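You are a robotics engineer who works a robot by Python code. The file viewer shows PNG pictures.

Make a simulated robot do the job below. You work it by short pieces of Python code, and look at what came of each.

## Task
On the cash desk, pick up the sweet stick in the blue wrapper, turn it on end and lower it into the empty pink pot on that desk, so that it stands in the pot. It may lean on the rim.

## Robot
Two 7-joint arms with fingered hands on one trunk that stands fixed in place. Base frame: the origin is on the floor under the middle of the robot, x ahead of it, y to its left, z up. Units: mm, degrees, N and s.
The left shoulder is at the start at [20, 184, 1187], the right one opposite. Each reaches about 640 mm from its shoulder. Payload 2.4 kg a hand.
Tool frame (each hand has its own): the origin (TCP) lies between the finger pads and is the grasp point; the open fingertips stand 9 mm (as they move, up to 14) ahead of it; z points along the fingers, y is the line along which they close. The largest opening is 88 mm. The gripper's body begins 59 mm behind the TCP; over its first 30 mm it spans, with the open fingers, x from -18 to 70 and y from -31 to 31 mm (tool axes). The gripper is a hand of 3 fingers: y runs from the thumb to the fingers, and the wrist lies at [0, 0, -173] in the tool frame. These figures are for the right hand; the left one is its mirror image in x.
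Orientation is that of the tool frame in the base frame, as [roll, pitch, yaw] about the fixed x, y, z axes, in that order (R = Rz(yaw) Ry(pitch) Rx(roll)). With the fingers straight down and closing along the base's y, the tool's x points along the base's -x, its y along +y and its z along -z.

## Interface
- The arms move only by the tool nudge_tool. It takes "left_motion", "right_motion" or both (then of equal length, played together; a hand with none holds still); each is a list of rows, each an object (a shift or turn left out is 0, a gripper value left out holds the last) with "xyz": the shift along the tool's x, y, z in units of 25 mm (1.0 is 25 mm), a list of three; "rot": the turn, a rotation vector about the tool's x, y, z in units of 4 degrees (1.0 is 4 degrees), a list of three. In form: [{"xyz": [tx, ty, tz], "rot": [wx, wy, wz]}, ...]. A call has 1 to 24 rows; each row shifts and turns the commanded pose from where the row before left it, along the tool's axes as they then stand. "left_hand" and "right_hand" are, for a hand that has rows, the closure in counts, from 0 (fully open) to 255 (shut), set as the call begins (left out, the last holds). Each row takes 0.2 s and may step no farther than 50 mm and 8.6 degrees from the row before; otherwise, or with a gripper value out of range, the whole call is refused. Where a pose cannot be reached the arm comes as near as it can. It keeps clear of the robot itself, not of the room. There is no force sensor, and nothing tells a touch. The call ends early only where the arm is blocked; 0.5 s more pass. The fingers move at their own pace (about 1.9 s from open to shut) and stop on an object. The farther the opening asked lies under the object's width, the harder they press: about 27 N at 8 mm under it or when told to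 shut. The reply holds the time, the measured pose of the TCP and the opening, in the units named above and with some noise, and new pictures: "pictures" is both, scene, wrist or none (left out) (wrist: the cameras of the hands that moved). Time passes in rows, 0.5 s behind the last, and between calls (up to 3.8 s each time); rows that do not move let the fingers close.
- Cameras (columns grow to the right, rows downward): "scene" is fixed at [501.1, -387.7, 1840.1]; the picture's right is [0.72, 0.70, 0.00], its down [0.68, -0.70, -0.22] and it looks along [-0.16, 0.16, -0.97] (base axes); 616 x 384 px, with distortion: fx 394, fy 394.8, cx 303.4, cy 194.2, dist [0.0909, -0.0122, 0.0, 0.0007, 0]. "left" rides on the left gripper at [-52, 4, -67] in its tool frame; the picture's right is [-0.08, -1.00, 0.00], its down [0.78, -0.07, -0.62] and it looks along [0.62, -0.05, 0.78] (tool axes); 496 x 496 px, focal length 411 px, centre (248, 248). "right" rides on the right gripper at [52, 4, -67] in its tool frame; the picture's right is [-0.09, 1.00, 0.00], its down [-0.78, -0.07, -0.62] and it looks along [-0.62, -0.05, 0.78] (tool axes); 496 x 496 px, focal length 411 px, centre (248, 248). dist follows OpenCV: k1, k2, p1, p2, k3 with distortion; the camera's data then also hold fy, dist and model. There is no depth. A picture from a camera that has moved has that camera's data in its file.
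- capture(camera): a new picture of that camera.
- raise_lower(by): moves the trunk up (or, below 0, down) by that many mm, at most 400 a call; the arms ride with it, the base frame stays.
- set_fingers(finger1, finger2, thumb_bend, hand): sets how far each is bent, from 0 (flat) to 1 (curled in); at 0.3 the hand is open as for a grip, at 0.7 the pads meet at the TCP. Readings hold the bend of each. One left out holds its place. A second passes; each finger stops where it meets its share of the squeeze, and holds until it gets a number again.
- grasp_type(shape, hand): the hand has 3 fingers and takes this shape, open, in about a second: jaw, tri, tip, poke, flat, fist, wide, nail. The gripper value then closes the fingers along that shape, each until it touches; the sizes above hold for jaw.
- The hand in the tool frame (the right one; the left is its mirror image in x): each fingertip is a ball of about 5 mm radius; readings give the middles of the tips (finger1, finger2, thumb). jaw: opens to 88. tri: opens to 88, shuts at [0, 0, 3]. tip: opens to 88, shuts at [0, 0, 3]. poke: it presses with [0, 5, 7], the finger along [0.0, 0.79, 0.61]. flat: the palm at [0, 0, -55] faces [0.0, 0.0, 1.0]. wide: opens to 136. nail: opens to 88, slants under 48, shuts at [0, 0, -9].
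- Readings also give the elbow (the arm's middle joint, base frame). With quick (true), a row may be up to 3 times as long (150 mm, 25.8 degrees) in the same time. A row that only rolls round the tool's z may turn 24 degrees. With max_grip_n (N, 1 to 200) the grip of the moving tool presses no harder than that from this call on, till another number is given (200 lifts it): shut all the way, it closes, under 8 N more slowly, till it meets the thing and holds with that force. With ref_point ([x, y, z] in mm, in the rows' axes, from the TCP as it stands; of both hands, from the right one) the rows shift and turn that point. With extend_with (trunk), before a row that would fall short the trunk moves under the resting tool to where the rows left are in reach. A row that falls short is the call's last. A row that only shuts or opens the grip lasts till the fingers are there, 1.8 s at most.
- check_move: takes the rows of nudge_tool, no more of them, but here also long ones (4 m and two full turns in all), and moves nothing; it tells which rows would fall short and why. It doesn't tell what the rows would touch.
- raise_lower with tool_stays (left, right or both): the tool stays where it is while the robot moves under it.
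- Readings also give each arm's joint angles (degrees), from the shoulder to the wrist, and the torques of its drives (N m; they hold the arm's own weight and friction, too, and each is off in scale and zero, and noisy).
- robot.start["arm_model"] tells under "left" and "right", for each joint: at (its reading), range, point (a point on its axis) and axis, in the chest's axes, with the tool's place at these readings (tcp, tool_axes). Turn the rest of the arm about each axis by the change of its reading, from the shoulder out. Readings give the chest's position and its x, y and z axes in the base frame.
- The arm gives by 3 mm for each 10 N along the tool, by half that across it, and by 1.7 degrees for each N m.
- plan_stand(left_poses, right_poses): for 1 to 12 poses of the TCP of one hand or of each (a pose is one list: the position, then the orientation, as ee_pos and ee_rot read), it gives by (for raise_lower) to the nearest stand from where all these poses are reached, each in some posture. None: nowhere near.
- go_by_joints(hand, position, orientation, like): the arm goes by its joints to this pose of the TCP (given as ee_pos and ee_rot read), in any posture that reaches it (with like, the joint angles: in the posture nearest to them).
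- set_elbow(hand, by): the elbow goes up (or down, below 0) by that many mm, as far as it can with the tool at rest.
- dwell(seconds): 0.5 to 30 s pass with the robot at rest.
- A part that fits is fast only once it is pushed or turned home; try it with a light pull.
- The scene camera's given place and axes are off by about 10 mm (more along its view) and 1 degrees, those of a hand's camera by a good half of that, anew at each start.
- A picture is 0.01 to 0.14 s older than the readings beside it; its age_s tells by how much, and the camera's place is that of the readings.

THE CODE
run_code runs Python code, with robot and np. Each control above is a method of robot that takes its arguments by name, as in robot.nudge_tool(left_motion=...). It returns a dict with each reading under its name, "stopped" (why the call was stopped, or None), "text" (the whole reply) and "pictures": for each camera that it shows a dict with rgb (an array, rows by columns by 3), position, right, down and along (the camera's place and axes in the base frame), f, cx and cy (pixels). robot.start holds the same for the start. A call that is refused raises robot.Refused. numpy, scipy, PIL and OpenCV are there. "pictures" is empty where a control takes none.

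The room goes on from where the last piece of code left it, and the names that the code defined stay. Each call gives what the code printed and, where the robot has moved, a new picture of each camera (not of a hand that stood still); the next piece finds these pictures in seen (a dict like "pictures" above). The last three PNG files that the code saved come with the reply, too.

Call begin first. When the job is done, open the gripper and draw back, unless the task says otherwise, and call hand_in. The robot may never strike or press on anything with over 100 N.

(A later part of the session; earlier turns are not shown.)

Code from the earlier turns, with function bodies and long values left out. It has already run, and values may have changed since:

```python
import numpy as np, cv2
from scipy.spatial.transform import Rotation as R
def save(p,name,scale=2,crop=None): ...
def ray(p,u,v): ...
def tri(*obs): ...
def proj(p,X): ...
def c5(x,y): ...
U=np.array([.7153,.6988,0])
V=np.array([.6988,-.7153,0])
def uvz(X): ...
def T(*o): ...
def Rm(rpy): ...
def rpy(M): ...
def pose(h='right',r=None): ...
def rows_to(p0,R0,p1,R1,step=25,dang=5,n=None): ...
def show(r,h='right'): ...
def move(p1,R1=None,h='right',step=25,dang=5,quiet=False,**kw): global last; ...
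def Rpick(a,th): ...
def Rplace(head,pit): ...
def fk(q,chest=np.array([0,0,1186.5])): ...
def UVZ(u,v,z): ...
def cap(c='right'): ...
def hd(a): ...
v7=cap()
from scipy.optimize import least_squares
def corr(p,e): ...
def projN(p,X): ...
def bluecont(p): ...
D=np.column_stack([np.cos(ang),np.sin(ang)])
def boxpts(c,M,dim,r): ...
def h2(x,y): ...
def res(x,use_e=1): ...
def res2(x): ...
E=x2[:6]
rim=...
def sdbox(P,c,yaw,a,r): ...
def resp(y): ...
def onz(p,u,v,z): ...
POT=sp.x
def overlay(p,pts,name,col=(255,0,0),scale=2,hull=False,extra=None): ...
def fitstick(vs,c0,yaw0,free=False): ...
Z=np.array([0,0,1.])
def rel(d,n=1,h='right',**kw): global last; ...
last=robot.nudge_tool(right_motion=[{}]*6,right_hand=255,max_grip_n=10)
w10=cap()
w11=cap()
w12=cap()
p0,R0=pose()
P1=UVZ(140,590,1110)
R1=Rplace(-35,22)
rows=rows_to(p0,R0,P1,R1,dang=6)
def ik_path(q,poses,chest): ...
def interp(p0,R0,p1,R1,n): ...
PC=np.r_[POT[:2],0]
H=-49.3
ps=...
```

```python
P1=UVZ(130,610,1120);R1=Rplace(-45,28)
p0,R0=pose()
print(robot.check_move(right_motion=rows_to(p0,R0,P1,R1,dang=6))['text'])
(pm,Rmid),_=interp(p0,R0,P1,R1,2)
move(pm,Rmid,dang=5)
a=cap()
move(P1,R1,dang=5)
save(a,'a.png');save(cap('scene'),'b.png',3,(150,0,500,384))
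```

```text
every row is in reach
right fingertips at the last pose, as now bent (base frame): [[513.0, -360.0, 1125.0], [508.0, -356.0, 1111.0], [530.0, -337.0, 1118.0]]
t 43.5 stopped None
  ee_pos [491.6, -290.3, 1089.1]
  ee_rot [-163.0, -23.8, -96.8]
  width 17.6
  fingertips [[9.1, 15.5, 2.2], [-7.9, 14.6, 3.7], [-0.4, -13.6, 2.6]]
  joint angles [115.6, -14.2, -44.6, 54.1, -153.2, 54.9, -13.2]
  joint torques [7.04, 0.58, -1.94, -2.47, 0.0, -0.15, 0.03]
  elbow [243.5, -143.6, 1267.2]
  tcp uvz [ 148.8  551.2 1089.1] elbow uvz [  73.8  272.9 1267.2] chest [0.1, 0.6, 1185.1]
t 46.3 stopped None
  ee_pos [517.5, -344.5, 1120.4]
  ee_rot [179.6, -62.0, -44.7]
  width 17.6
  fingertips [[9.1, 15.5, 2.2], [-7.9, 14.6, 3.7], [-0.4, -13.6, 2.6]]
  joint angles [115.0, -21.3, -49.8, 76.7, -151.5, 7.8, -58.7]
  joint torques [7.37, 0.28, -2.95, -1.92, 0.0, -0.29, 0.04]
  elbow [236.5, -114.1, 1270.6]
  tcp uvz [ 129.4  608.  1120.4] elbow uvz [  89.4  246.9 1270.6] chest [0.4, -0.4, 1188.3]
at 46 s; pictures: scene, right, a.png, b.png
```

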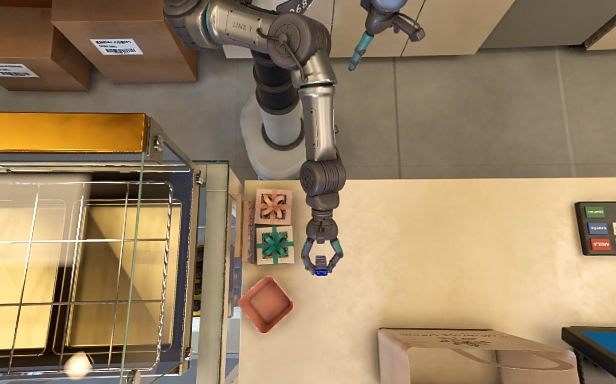

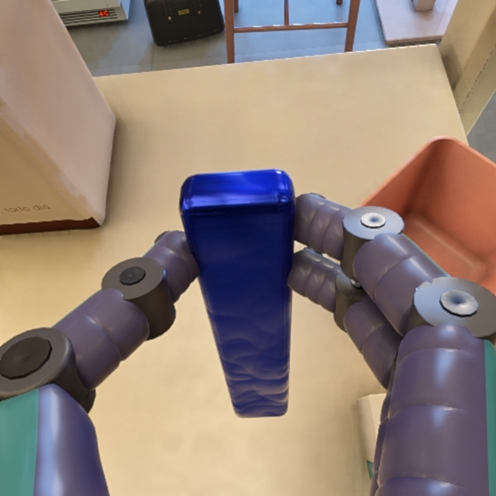

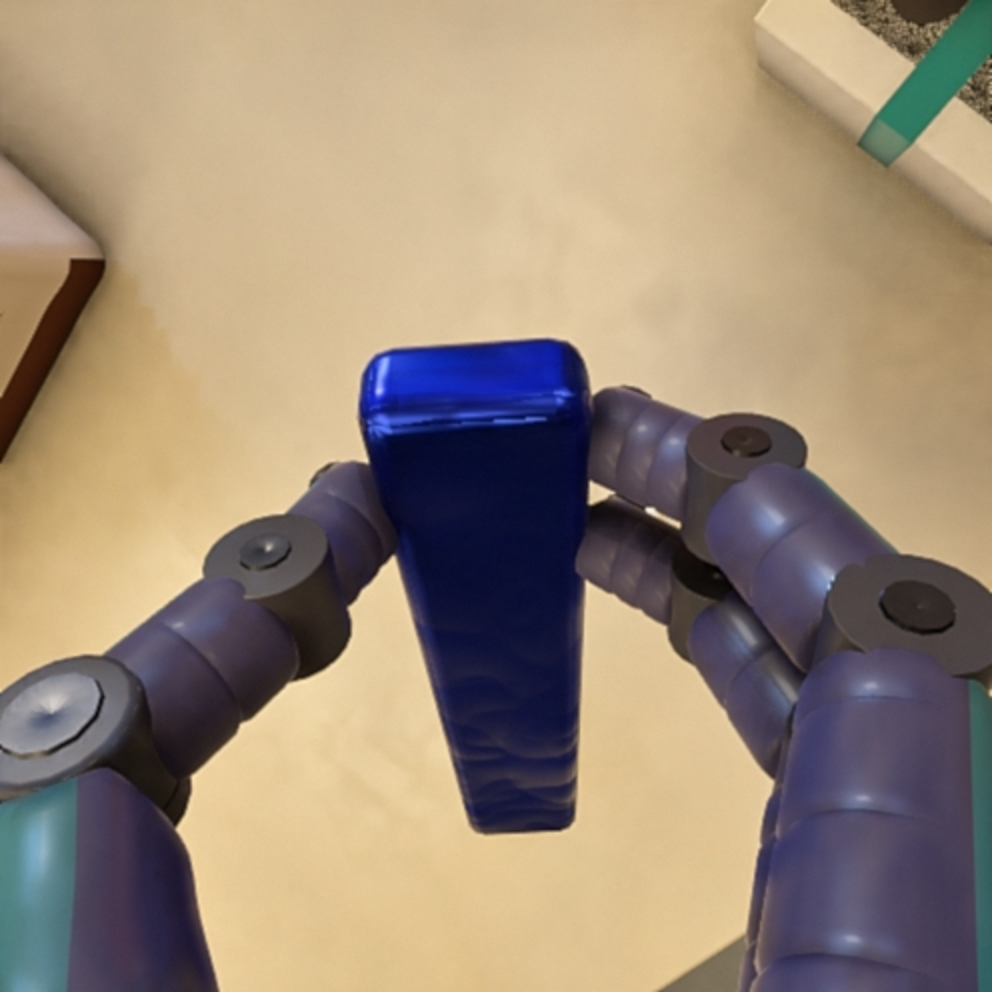

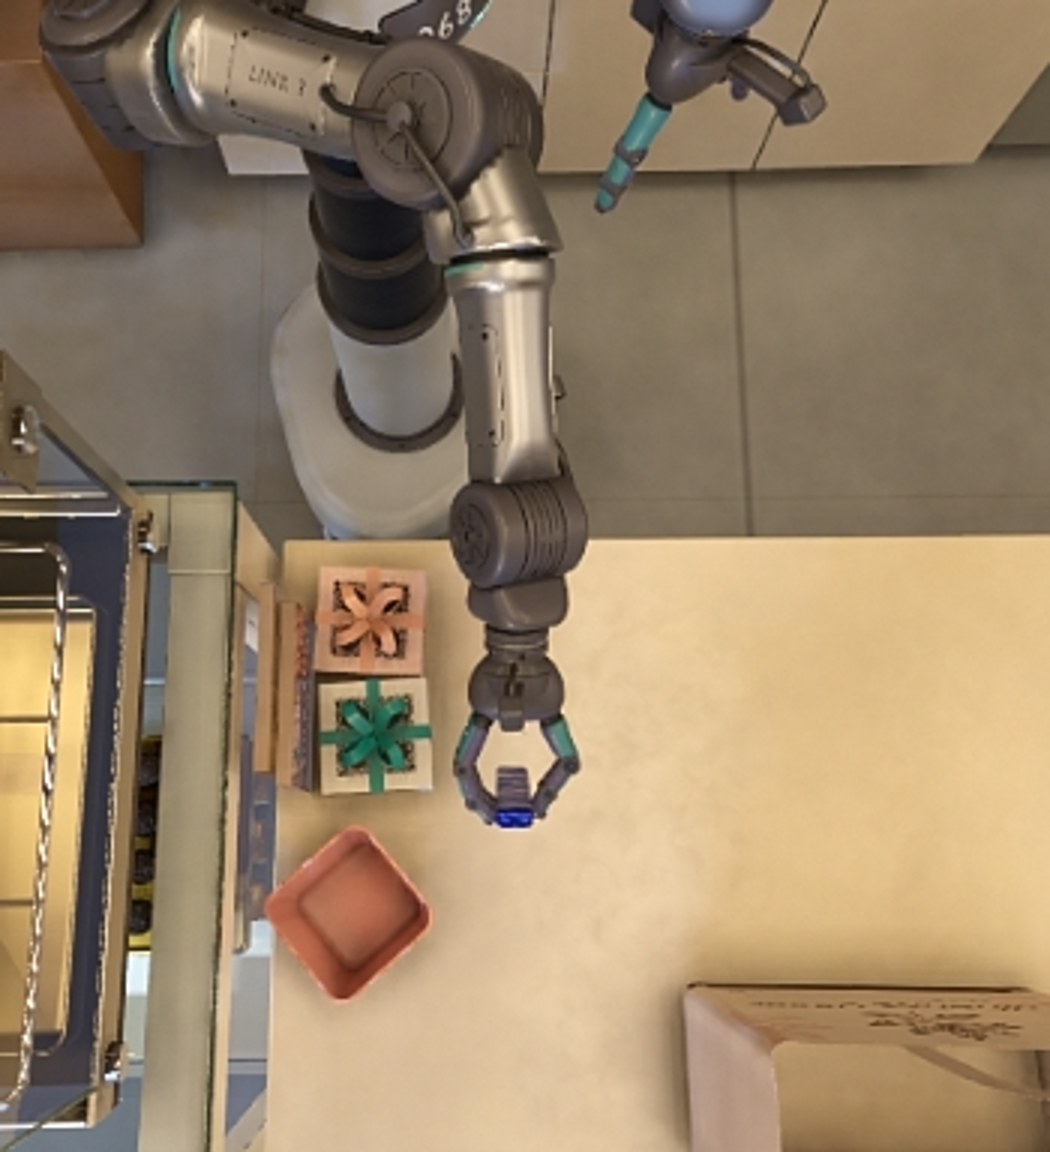

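```python
x1=cap();rx1=last
P2=PC+1118*Z+25*hd(H);R2=Rplace(H,27)
p0,R0=pose()
rows=rows_to(p0,R0,P2,R2,step=12);print(robot.check_move(right_motion=rows)['text'])
(pm,Rmid),_=interp(p0,R0,P2,R2,2)
move(pm,Rmid,step=12);x2v=cap()
if uvz(last['right_elbow'])[0]>0: move(P2,R2,step=12)
x3=cap()
save(x2v,'a.png');save(x3,'b.png');save(cap('scene'),'c.png',3,(150,0,500,384))
```

```text
every row is in reach
right fingertips at the last pose, as now bent (base frame): [[494.0, -507.0, 1123.0], [490.0, -502.0, 1108.0], [514.0, -485.0, 1116.0]]
t 48.2 stopped None
  ee_pos [512.0, -419.0, 1117.3]
  ee_rot [-179.3, -62.4, -48.0]
  width 17.6
  fingertips [[9.1, 15.5, 2.2], [-7.9, 14.6, 3.7], [-0.4, -13.6, 2.6]]
  joint angles [115.1, -7.5, -47.5, 71.1, -153.5, 4.3, -64.9]
  joint torques [7.56, -0.18, -2.49, -2.71, -0.03, -0.28, 0.02]
  elbow [247.5, -172.8, 1272.2]
  tcp uvz [  73.4  657.5 1117.3] elbow uvz [  56.3  296.6 1272.2] chest [0.5, -0.2, 1188.3]
t 50.0 stopped None
  ee_pos [498.7, -491.0, 1117.9]
  ee_rot [179.5, -63.3, -48.8]
  width 17.8
  fingertips [[9.1, 15.5, 2.2], [-7.9, 14.6, 3.7], [-0.4, -13.6, 2.6]]
  joint angles [113.6, 6.5, -46.3, 60.8, -155.9, 4.2, -70.4]
  joint torques [6.88, -1.64, -2.23, -2.35, 0.05, -0.32, 0.1]
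  elbow [239.8, -229.8, 1265.0]
  tcp uvz [  13.6  699.7 1117.9] elbow uvz [  10.9  331.9 1265. ] chest [0.5, -0.4, 1188.3]
at 50 s; pictures: scene, right, a.png, b.png, c.png
```

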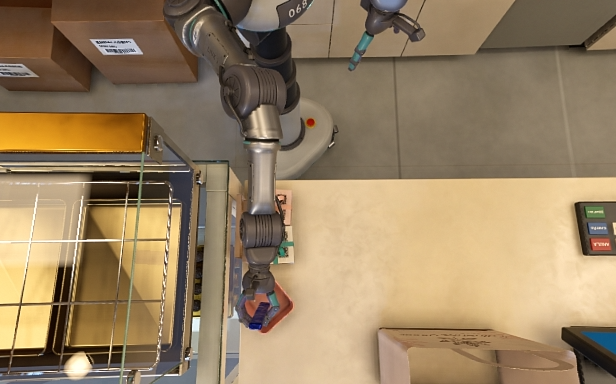

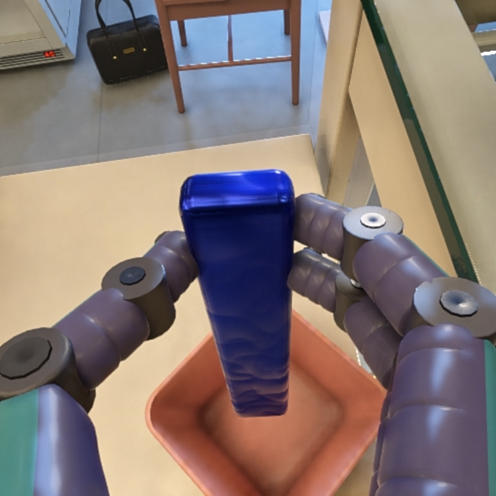

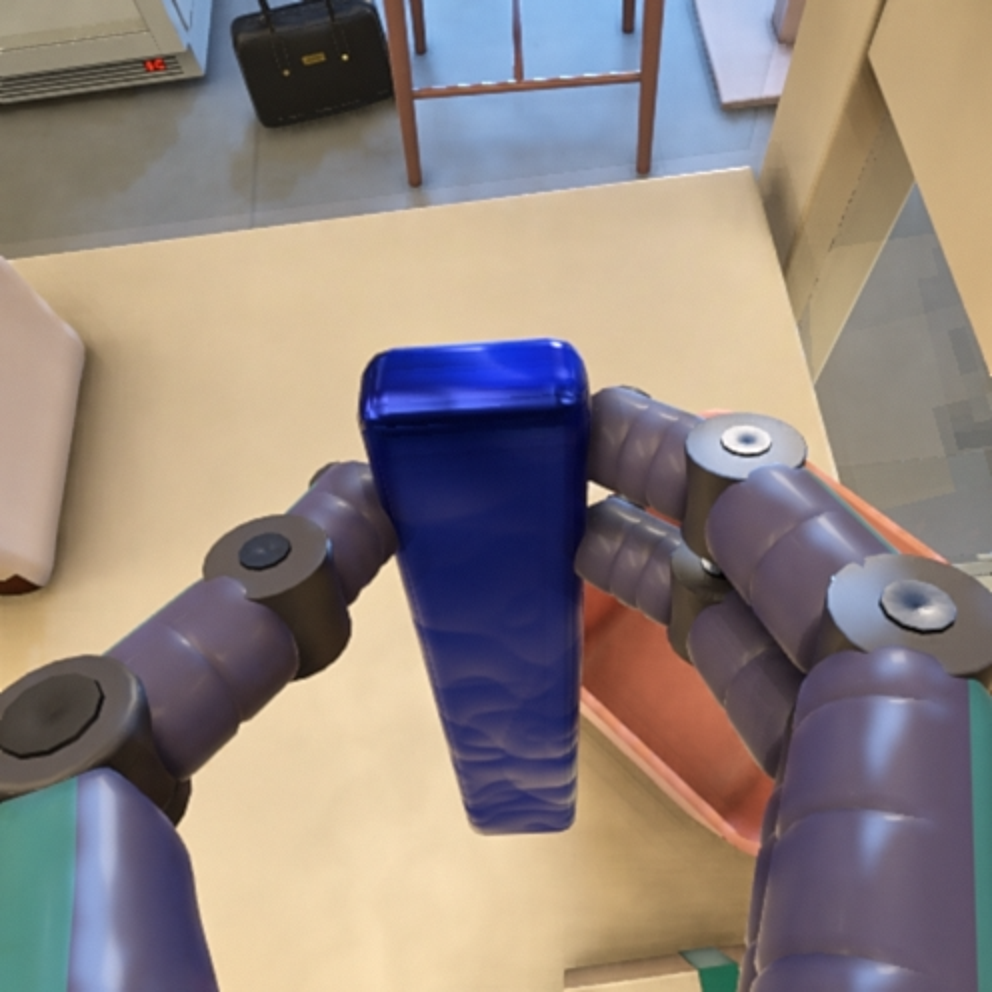

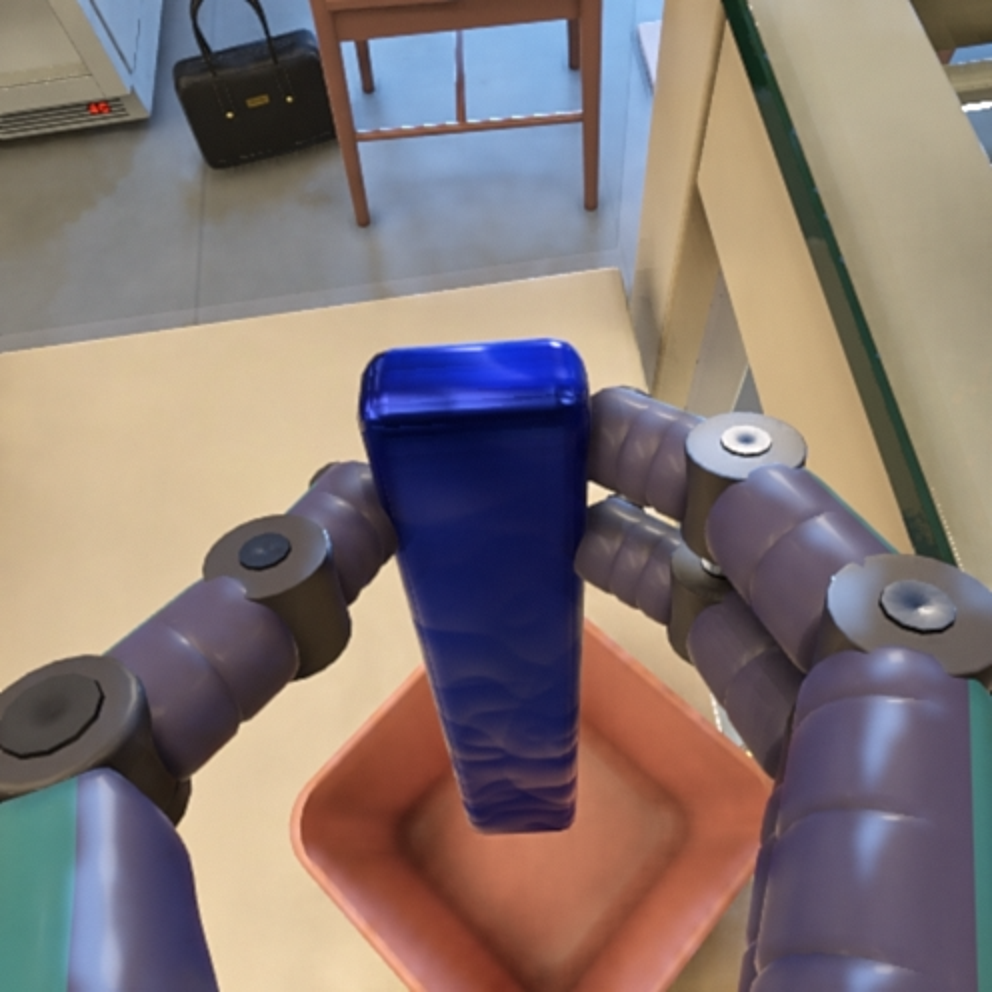

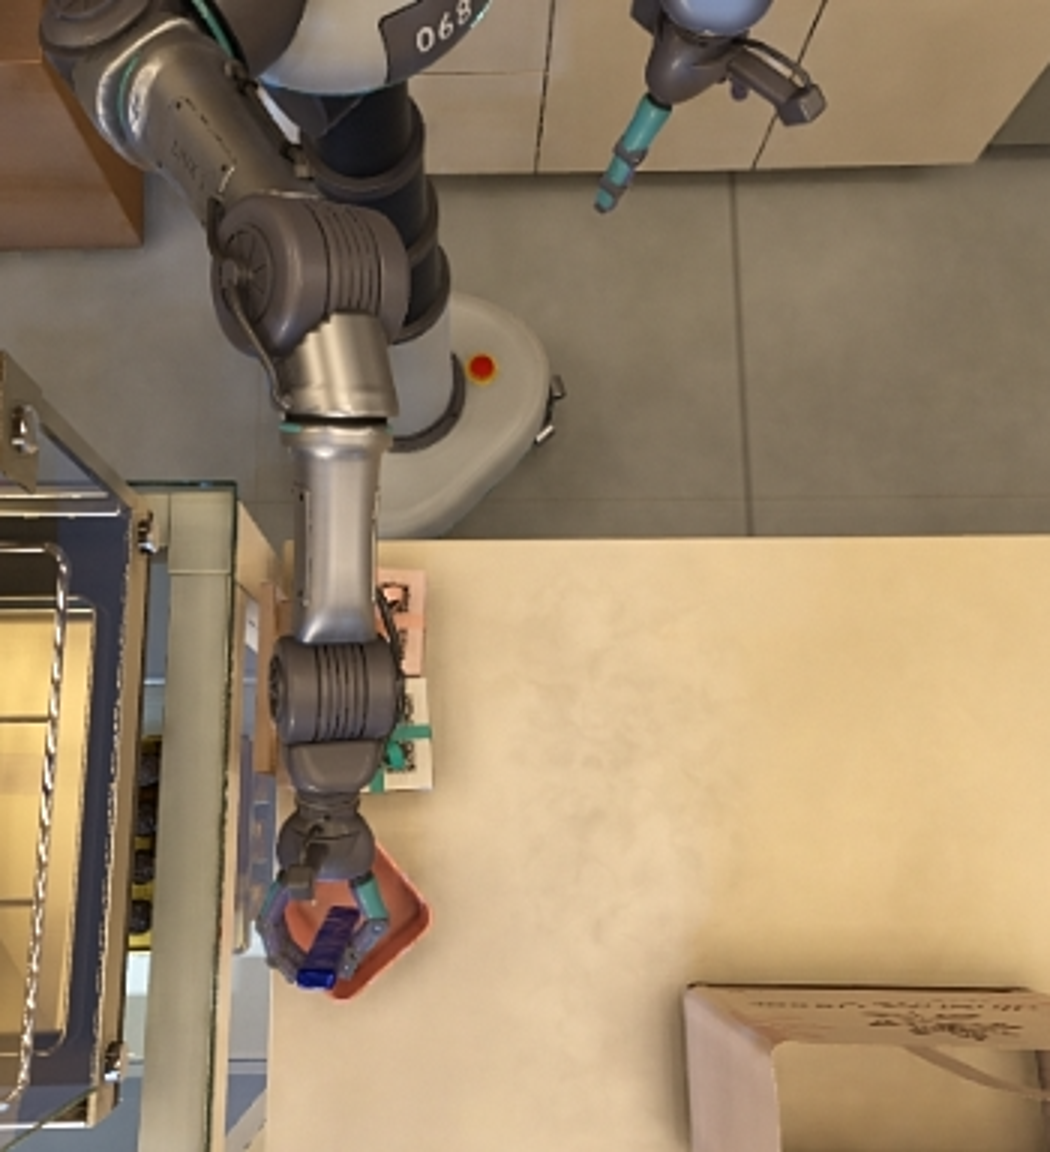

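```python
p3,R3=pose()
cam3=corr(x3,E)
# camera in tool frame
camT=dict(x3);camT['position']=R3.T@(cam3['position']-p3)
for k in ('right','down','along'): camT[k]=R3.T@cam3[k]
poly=np.array([(360,405),(363,375),(372,357),(390,348),(470,343),(550,338),(570,343),(584,362),(590,395),(582,640),(577,800),(574,825),(560,832),(485,834),(470,826),(463,805),(425,655),(372,465)],float)
poly=(poly+.5)/2-.5
def stickT(y,dim): return boxpts(y[:3],R.from_euler('ZYX',y[3:6],degrees=True).as_matrix(),dim,3.5)
for dim in ([124,22.7,13.2],[122,22.3,12],[120,22,12]):
    f=lambda y: np.r_[(projN(camT,stickT(y,dim))@D.T).max(0)-(poly@D.T).max(0),y[5]/2]
    s=least_squares(f,[-43,0,13,0,12,0]);y=s.x
    M=R.from_euler('ZYX',y[3:6],degrees=True).as_matrix()
    print(dim,y.round(1),'rms',np.sqrt((s.fun**2).mean()).round(2),'foot',(y[:3]-M[:,0]*dim[0]/2).round(1),'top',(y[:3]+M[:,0]*dim[0]/2).round(1))
rim[3]=(x3,[(420,662),(350,735),(300,792),(290,825),(297,860),(345,930),(392,990),(678,990),(740,895),(760,768),(680,700),(592,622)])
rim[4]=(x1,[(890,274),(920,280),(985,320),(850,295),(800,338),(740,395)])
sp=least_squares(resp,POT);print('pot',sp.x.round(1),uvz(sp.x[:3]),np.abs(sp.fun).max())
for k,(p,pts) in rim.items():
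    f=lambda y: sdbox(np.array([onz(corr(p,E),*h2(a,b),sp.x[2]) for a,b in pts]),y[:2],*sp.x[3:6])
    print(k,uvz(np.r_[least_squares(f,sp.x[:2]).x,0]))
def rr(c,yaw,a,r,z):
    t=np.radians(np.arange(0,360,6)+3);P=np.column_stack([np.sign(np.cos(t))*(a/2-r)+r*np.cos(t),np.sign(np.sin(t))*(a/2-r)+r*np.sin(t),0*t])
    return P@R.from_euler('z',yaw,degrees=True).as_matrix().T+np.r_[c[:2],z]
overlay(cam3,[rr(sp.x,*sp.x[3:6],sp.x[2]),rr(sp.x,sp.x[3],70,10,905)],'a.png',hull=True,col=(0,255,0))
overlay(corr(v7,E),[rr(sp.x,*sp.x[3:6],sp.x[2]),rr(sp.x,sp.x[3],70,10,905)],'b.png',hull=True,col=(0,255,0))
overlay(corr(x1,E),[rr(sp.x,*sp.x[3:6],sp.x[2]),rr(sp.x,sp.x[3],70,10,905)],'c.png',hull=True,col=(0,255,0))
```

```text
[124, 22.7, 13.2] [-42.   -2.5  15.3   1.3  12.1  -0. ] rms 0.52 foot [-102.6   -3.9   28.2] top [18.6 -1.   2.3]
[122, 22.3, 12] [-39.9  -2.3  13.5   1.3  11.8  -0.1] rms 0.41 foot [-99.6  -3.7  25.9] top [19.8 -0.9  1.1]
[120, 22, 12] [-38.4  -2.2  12.3   1.3  11.8  -0.1] rms 0.43 foot [-97.2  -3.6  24.5] top [20.3 -0.8  0.1]
pot [ 485.5 -473.2  985.3   -4.6   93.9   14.9] [ 16.7 677.7 985.3] 2.540663084015266
0 [ 15.8 677.    0. ]
1 [ 15.9 676.8   0. ]
2 [ 16.7 678.3   0. ]
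3 [ 18.  677.8   0. ]
4 [ 15.8 679.4   0. ]
at 50 s; pictures: a.png, b.png, c.png
```

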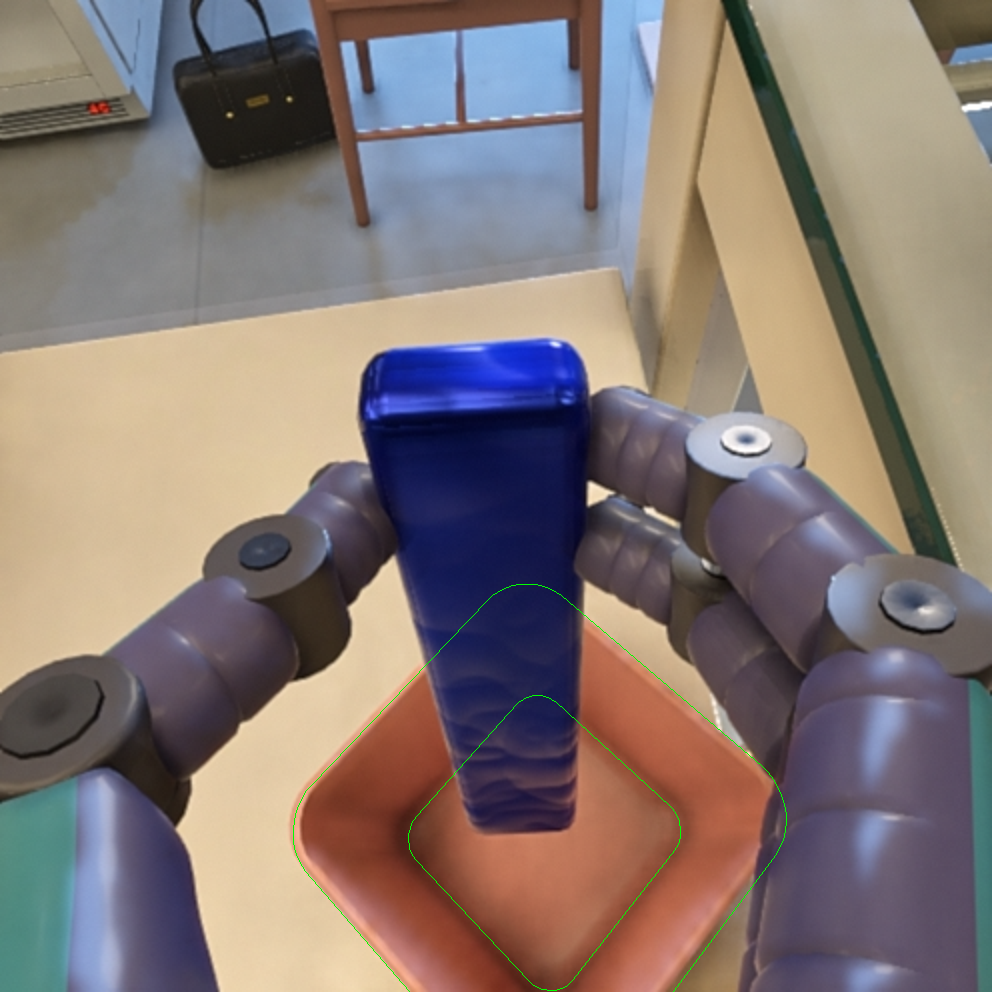

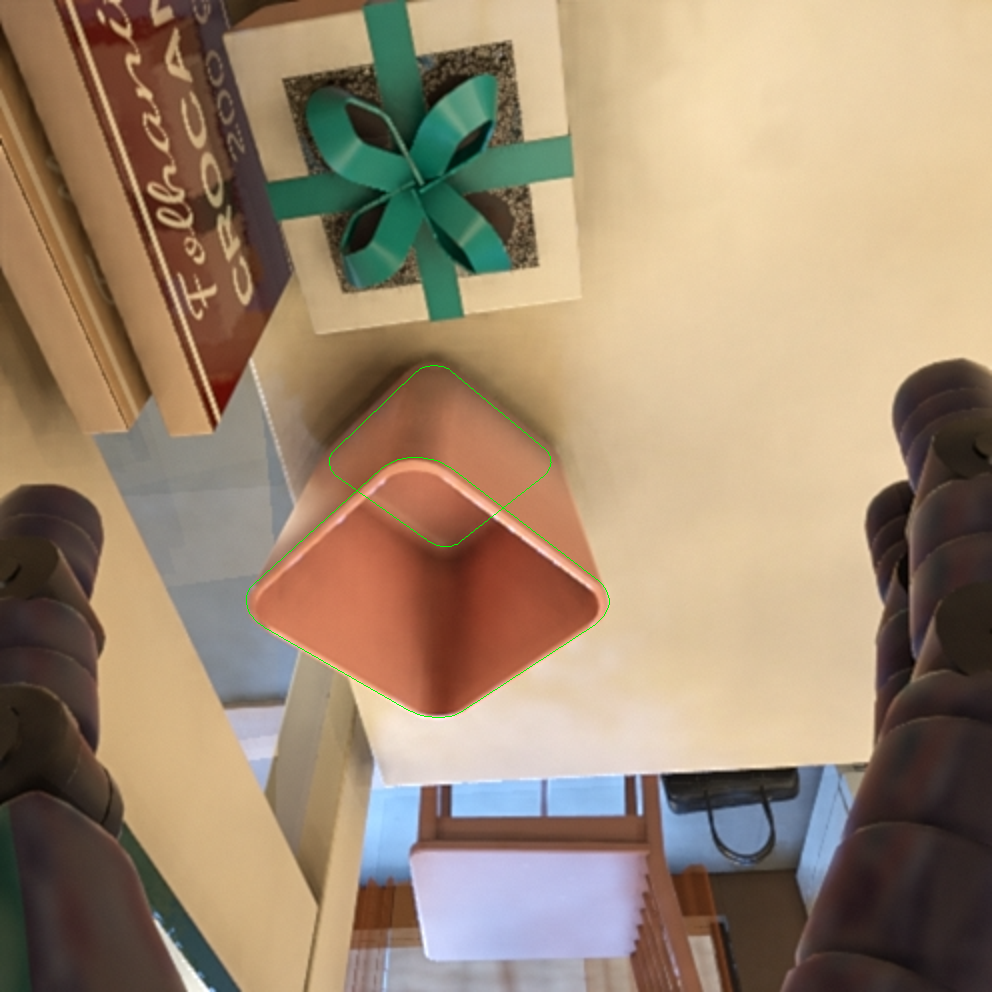

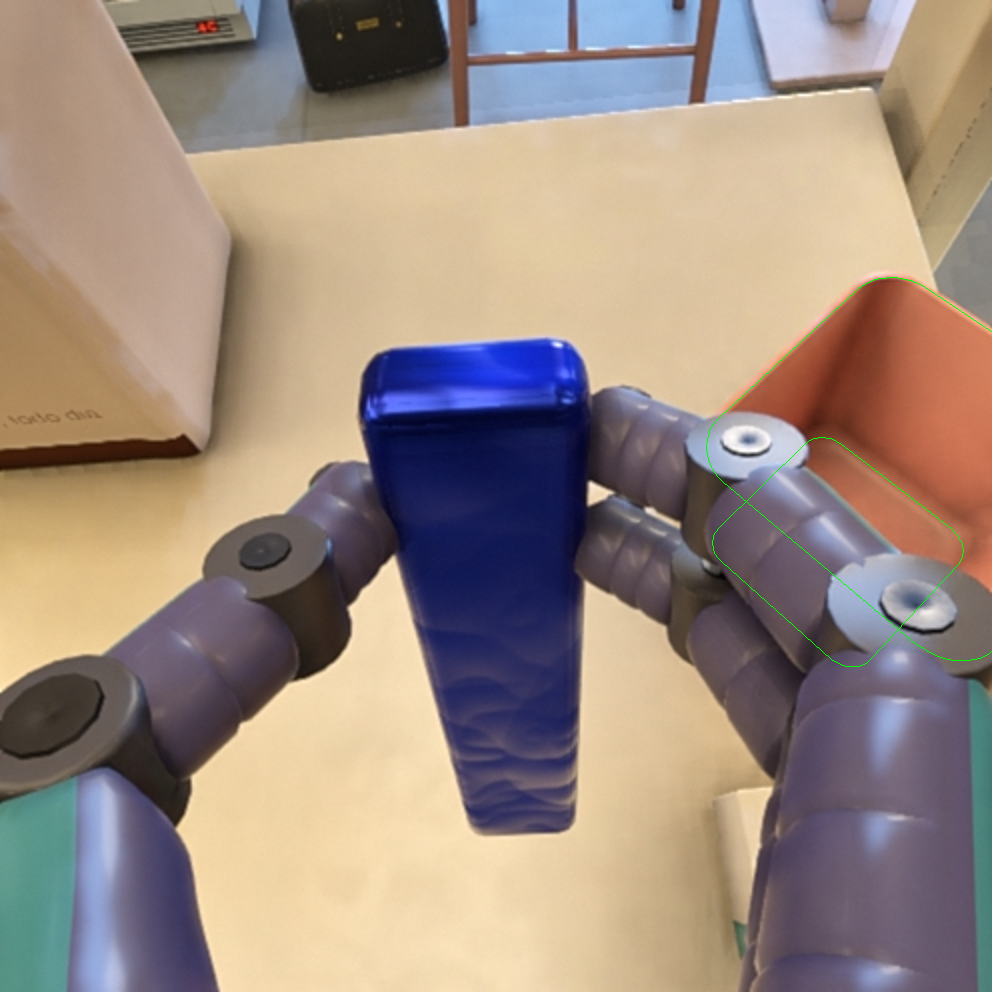

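```python
POT=np.array([485.8,-473.2,985.3,-4.6,92.5,14]);PC=np.r_[POT[:2],0];H=-49.6
DIM=np.array([122,22.3,12]);yT=np.array([-39.9,-2.3,13.5,1.3,11.8,0]);MT=R.from_euler('ZYX',yT[3:],degrees=True).as_matrix()
footT=yT[:3]-MT[:,0]*61
RS=Rplace(H,14)          # stick frame in base: x up the stick
RF=RS@MT.T
footF=PC+22.5*hd(H)+905.7*Z
PF=footF-RF@footT
print(PF,uvz(PF),rpy(RF))
def report():
    p,M=pose();f=p+M@footT;ax=M@MT[:,0];a=hd(H);b=np.cross(Z,a)
    fr=f+M@MT[:,2]*6;fr=fr+ax*(985.3-fr[2])/ax[2]
    print('foot fwd/left/z',((f-PC)@a).round(1),((f-PC)@b).round(1),f[2].round(1),'| lean fwd/left',np.degrees(np.arctan2(ax@a,ax[2])).round(1),np.degrees(np.arctan2(ax@b,ax[2])).round(1),'| face at rim',((fr-PC)@a).round(1),((fr-PC)@b).round(1),'| tq',last['right_joint torques'],'w',last['right_width'])
move(PF+100*Z-4*hd(H),RF,step=8);report()
last=robot.raise_lower(by=-55);show(last);report()
x4=cap()
def ov(p,name):
    pp,M=pose()
    overlay(corr(p,E),[rr(POT,*POT[3:6],POT[2]),rr(POT,POT[3],70,10,905),pp+stickT(yT,DIM)@M.T],name,hull=True,col=(0,255,0))
ov(x4,'a.png');save(cap('scene'),'c.png',3,(150,0,500,384))
```

```text
[ 512.2748775  -506.45899538 1006.72411136] [  12.5  720.2 1006.7] [177.31302311 -64.16951032 -46.61527126]
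t 51.1 stopped None
  ee_pos [510.1, -504.4, 1107.6]
  ee_rot [177.8, -63.6, -47.2]
  width 17.8
  fingertips [[9.1, 15.5, 2.2], [-7.9, 14.6, 3.7], [-0.4, -13.6, 2.6]]
  joint angles [107.2, 9.4, -49.6, 50.8, -154.4, 7.9, -68.0]
  joint torques [6.83, -1.1, -2.27, -2.72, 0.09, -0.22, 0.09]
  elbow [246.1, -241.6, 1238.6]
  tcp uvz [  12.4  717.3 1107.6] elbow uvz [   7.2  344.8 1238.6] chest [0.5, -0.4, 1188.3]
foot fwd/left/z 18.5 0.1 1006.8 | lean fwd/left 14.6 -0.2 | face at rim 19.1 0.1 | tq [6.83, -1.1, -2.27, -2.72, 0.09, -0.22, 0.09] w 17.8
t 52.3 stopped None
  ee_pos [510.3, -503.9, 1054.4]
  ee_rot [177.9, -63.8, -47.2]
  width 17.8
  fingertips [[9.1, 15.5, 2.2], [-7.9, 14.6, 3.7], [-0.4, -13.6, 2.6]]
  joint angles [106.7, 9.0, -51.0, 50.6, -149.2, 8.5, -71.9]
  joint torques [6.91, -1.12, -2.01, -2.33, 0.1, -0.36, 0.09]
  elbow [247.2, -242.4, 1184.7]
  tcp uvz [  12.9  717.  1054.4] elbow uvz [   7.4  346.1 1184.7] chest [0.5, -0.0, 1131.7]
foot fwd/left/z 18.6 0.6 953.5 | lean fwd/left 14.4 -0.3 | face at rim 32.9 0.4 | tq [6.91, -1.12, -2.01, -2.33, 0.1, -0.36, 0.09] w 17.8
at 52 s; pictures: scene, right, left, a.png, c.png
```

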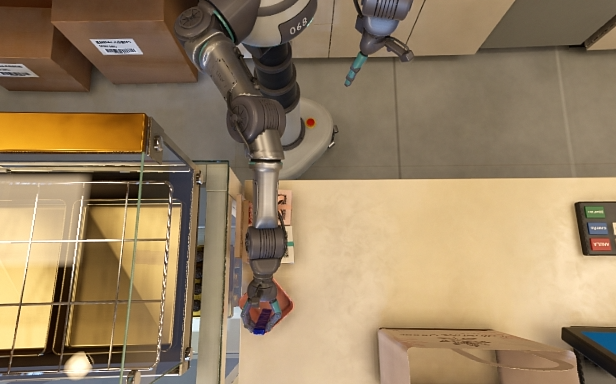

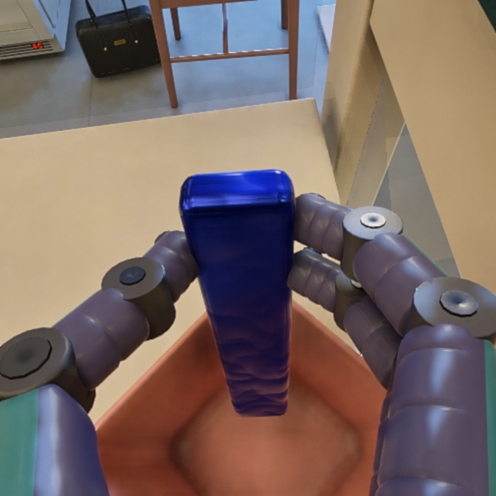

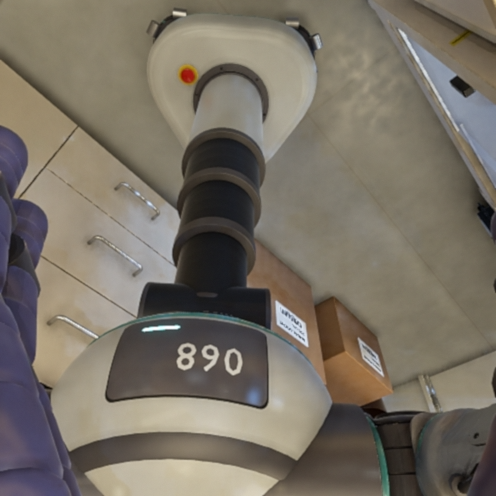

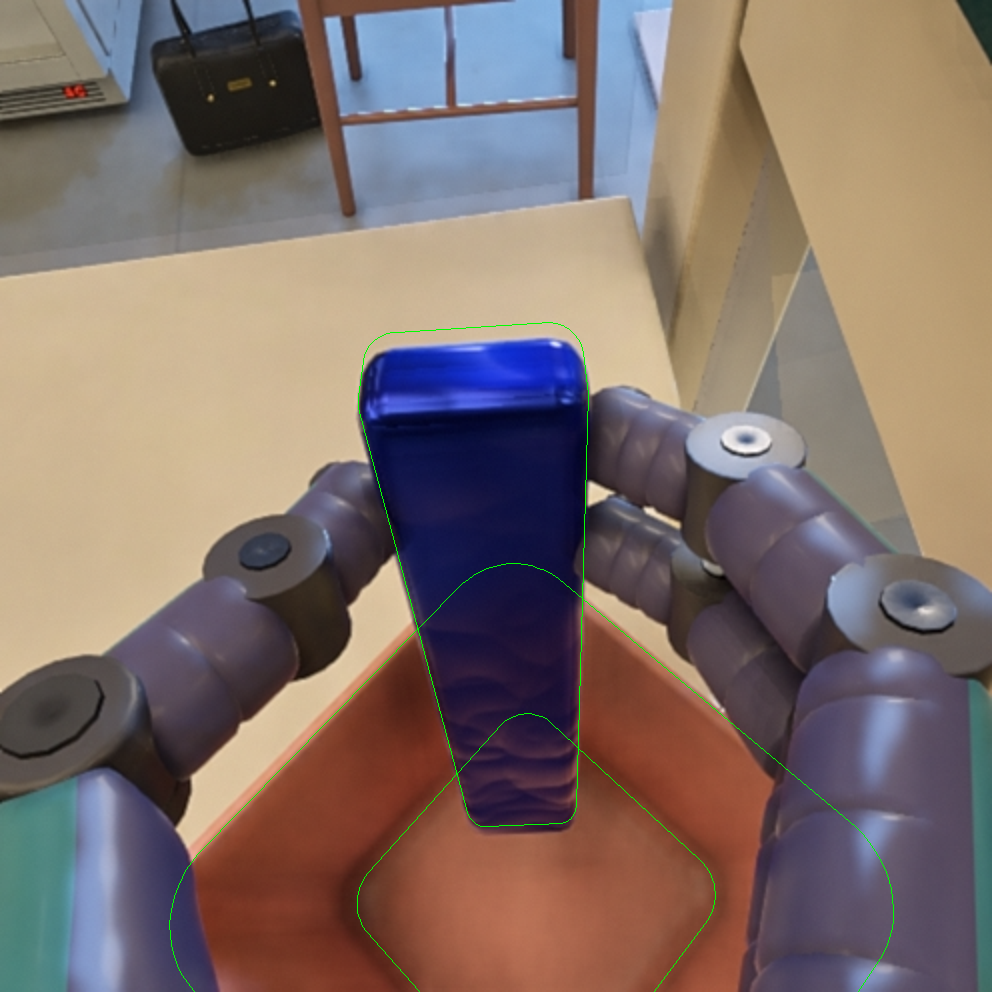

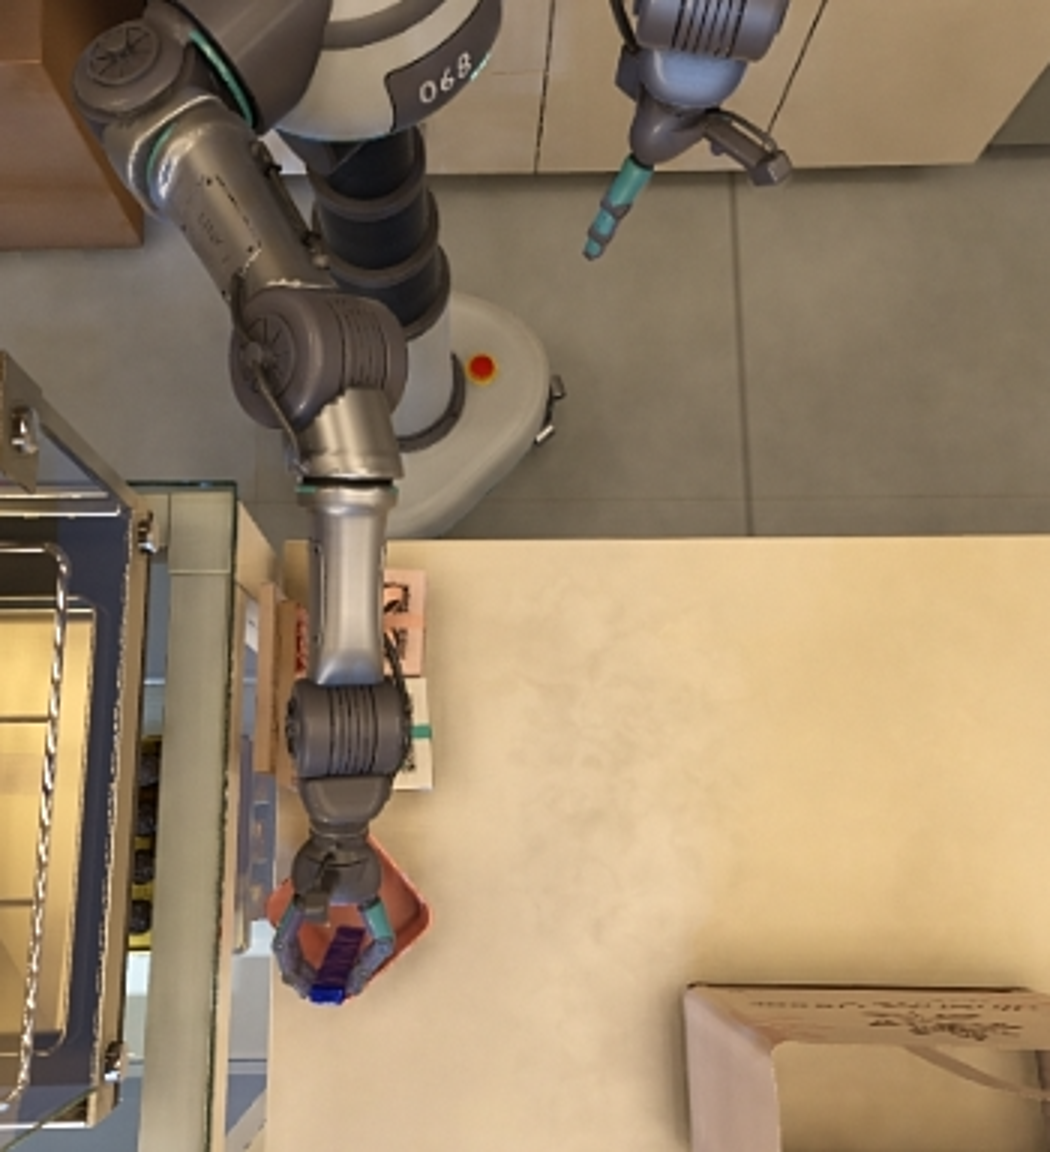

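```python
rel(-20*Z,4);report();print(uvz(last['right_elbow']))
rel(-16*Z+1.5*hd(H),4);report();show(last)
x5=cap();ov(x5,'a.png');save(cap('scene'),'c.png',6,(200,200,340,360))
```

```text
foot fwd/left/z 19.3 0.5 933.1 | lean fwd/left 14.5 -0.3 | face at rim 39.0 0.3 | tq [7.7, -1.05, -2.06, -2.33, 0.0, -0.3, -0.01] w 17.8
[   4.9  347.9 1166.1]
foot fwd/left/z 20.5 0.9 916.4 | lean fwd/left 14.5 -0.3 | face at rim 44.5 0.6 | tq [6.83, -0.07, -2.72, -2.34, 0.07, -0.23, 0.11] w 17.8
t 55.0 stopped None
  ee_pos [511.9, -505.3, 1017.2]
  ee_rot [177.8, -63.7, -47.3]
  width 17.8
  fingertips [[9.1, 15.5, 2.2], [-7.9, 14.6, 3.7], [-0.4, -13.6, 2.6]]
  joint angles [100.3, 9.6, -51.7, 48.2, -146.8, 5.9, -69.6]
  joint torques [6.83, -0.07, -2.72, -2.34, 0.07, -0.23, 0.11]
  elbow [251.8, -243.3, 1158.0]
  tcp uvz [  13.1  719.2 1017.2] elbow uvz [  10.1  350.  1158. ] chest [0.5, -0.0, 1131.7]
at 55 s; pictures: scene, right, a.png, c.png
```

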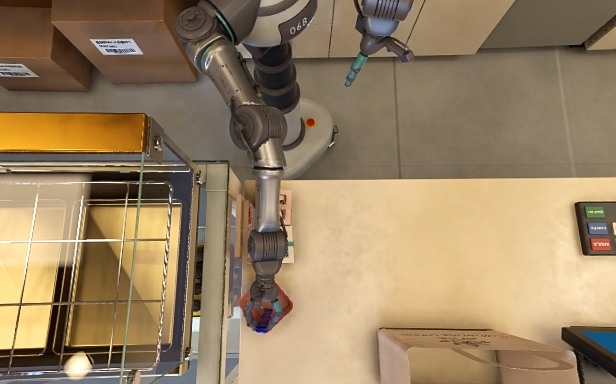

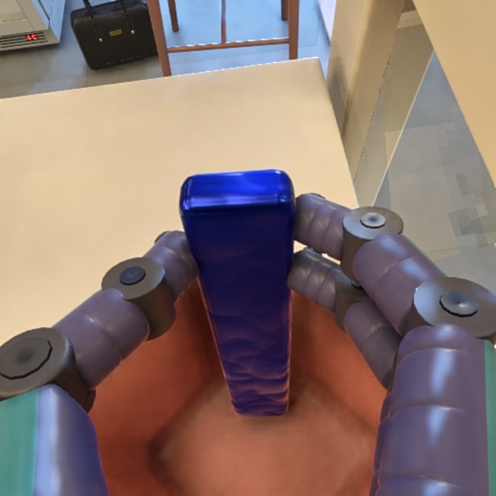

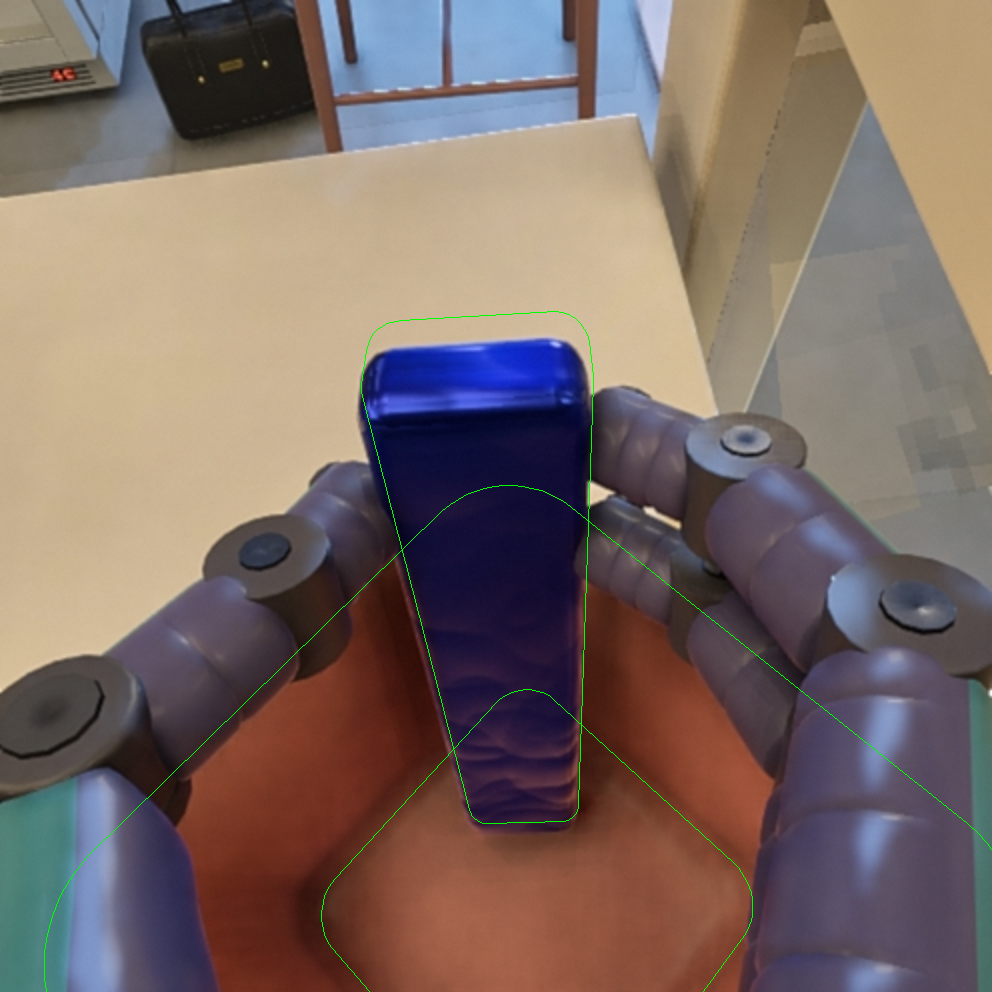

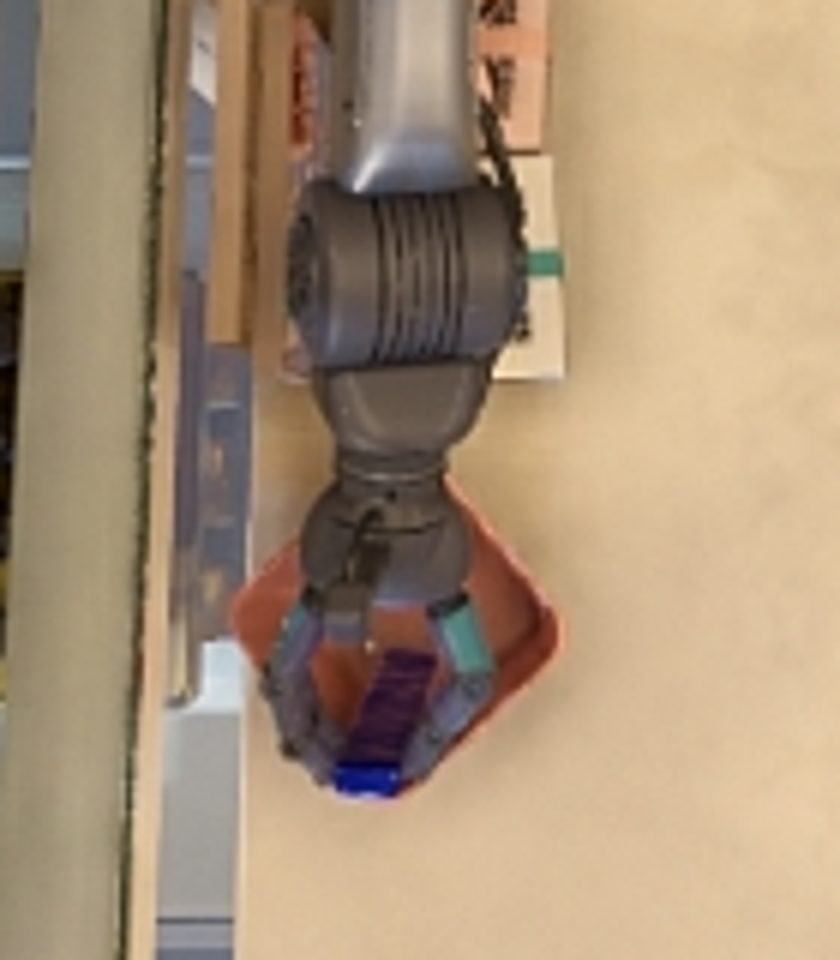

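```python
for i in range(2):
    last=robot.dwell(seconds=0.5);report()
def stickshift(a,b):
    out=[]
    for (x0,y0,x1_,y1) in [(185,165,295,220),(232,365,290,422)]:
        A=a['rgb'][y0:y1,x0:x1_].astype(np.float32);B=b['rgb'].astype(np.float32)
        fa=A[...,2]-A[...,0];fb=(B[...,2]-B[...,0])[y0-8:y1+8,x0-8:x1_+8]
        fa=cv2.resize(fa,None,fx=4,fy=4);fb=cv2.resize(fb,None,fx=4,fy=4)
        m=cv2.matchTemplate(fb,fa,cv2.TM_CCOEFF_NORMED);_,_,_,l=cv2.minMaxLoc(m);out.append((l[0]/4-8,l[1]/4-8))
    return out
ref=cap()
for i in range(5):
    rel(-2*Z,1);last=robot.dwell(seconds=0.5);report();c=cap();sh=stickshift(ref,c);print('   shift',sh)
    if last['right_joint torques'][5]>-0.1 or max(abs(sh[0][1]),abs(sh[1][1]))>1.5: break
save(c,'a.png')
```

```text
foot fwd/left/z 21.0 0.7 916.5 | lean fwd/left 14.5 -0.2 | face at rim 44.9 0.5 | tq [7.54, -0.48, -2.2, -2.15, 0.04, -0.29, 0.07] w 17.8
foot fwd/left/z 21.0 0.7 916.6 | lean fwd/left 14.5 -0.2 | face at rim 44.9 0.5 | tq [7.39, -0.67, -2.31, -2.16, 0.04, -0.29, 0.06] w 17.8
foot fwd/left/z 20.1 -0.3 914.7 | lean fwd/left 14.5 -0.2 | face at rim 44.5 -0.6 | tq [7.23, -0.62, -2.2, -2.15, 0.04, -0.28, 0.06] w 17.8
   shift [(-0.25, 0.0), (0.0, 0.0)]
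foot fwd/left/z 20.4 0.7 912.2 | lean fwd/left 14.5 -0.2 | face at rim 45.5 0.4 | tq [7.32, -0.62, -2.25, -2.13, 0.02, -0.29, 0.05] w 17.8
   shift [(-0.25, 0.0), (0.0, 0.0)]
foot fwd/left/z 20.1 -0.1 910.8 | lean fwd/left 14.5 -0.2 | face at rim 45.6 -0.4 | tq [7.39, -0.48, -2.2, -2.16, 0.04, -0.26, 0.05] w 17.8
   shift [(-0.25, 0.0), (0.0, 0.0)]
foot fwd/left/z 20.2 0.3 908.7 | lean fwd/left 14.5 -0.2 | face at rim 46.2 0.0 | tq [6.85, -0.45, -1.83, -1.56, 0.04, -0.03, 0.06] w 17.8
   shift [(-0.5, -0.5), (-0.25, 0.25)]
at 60 s; pictures: scene, right, a.png
```

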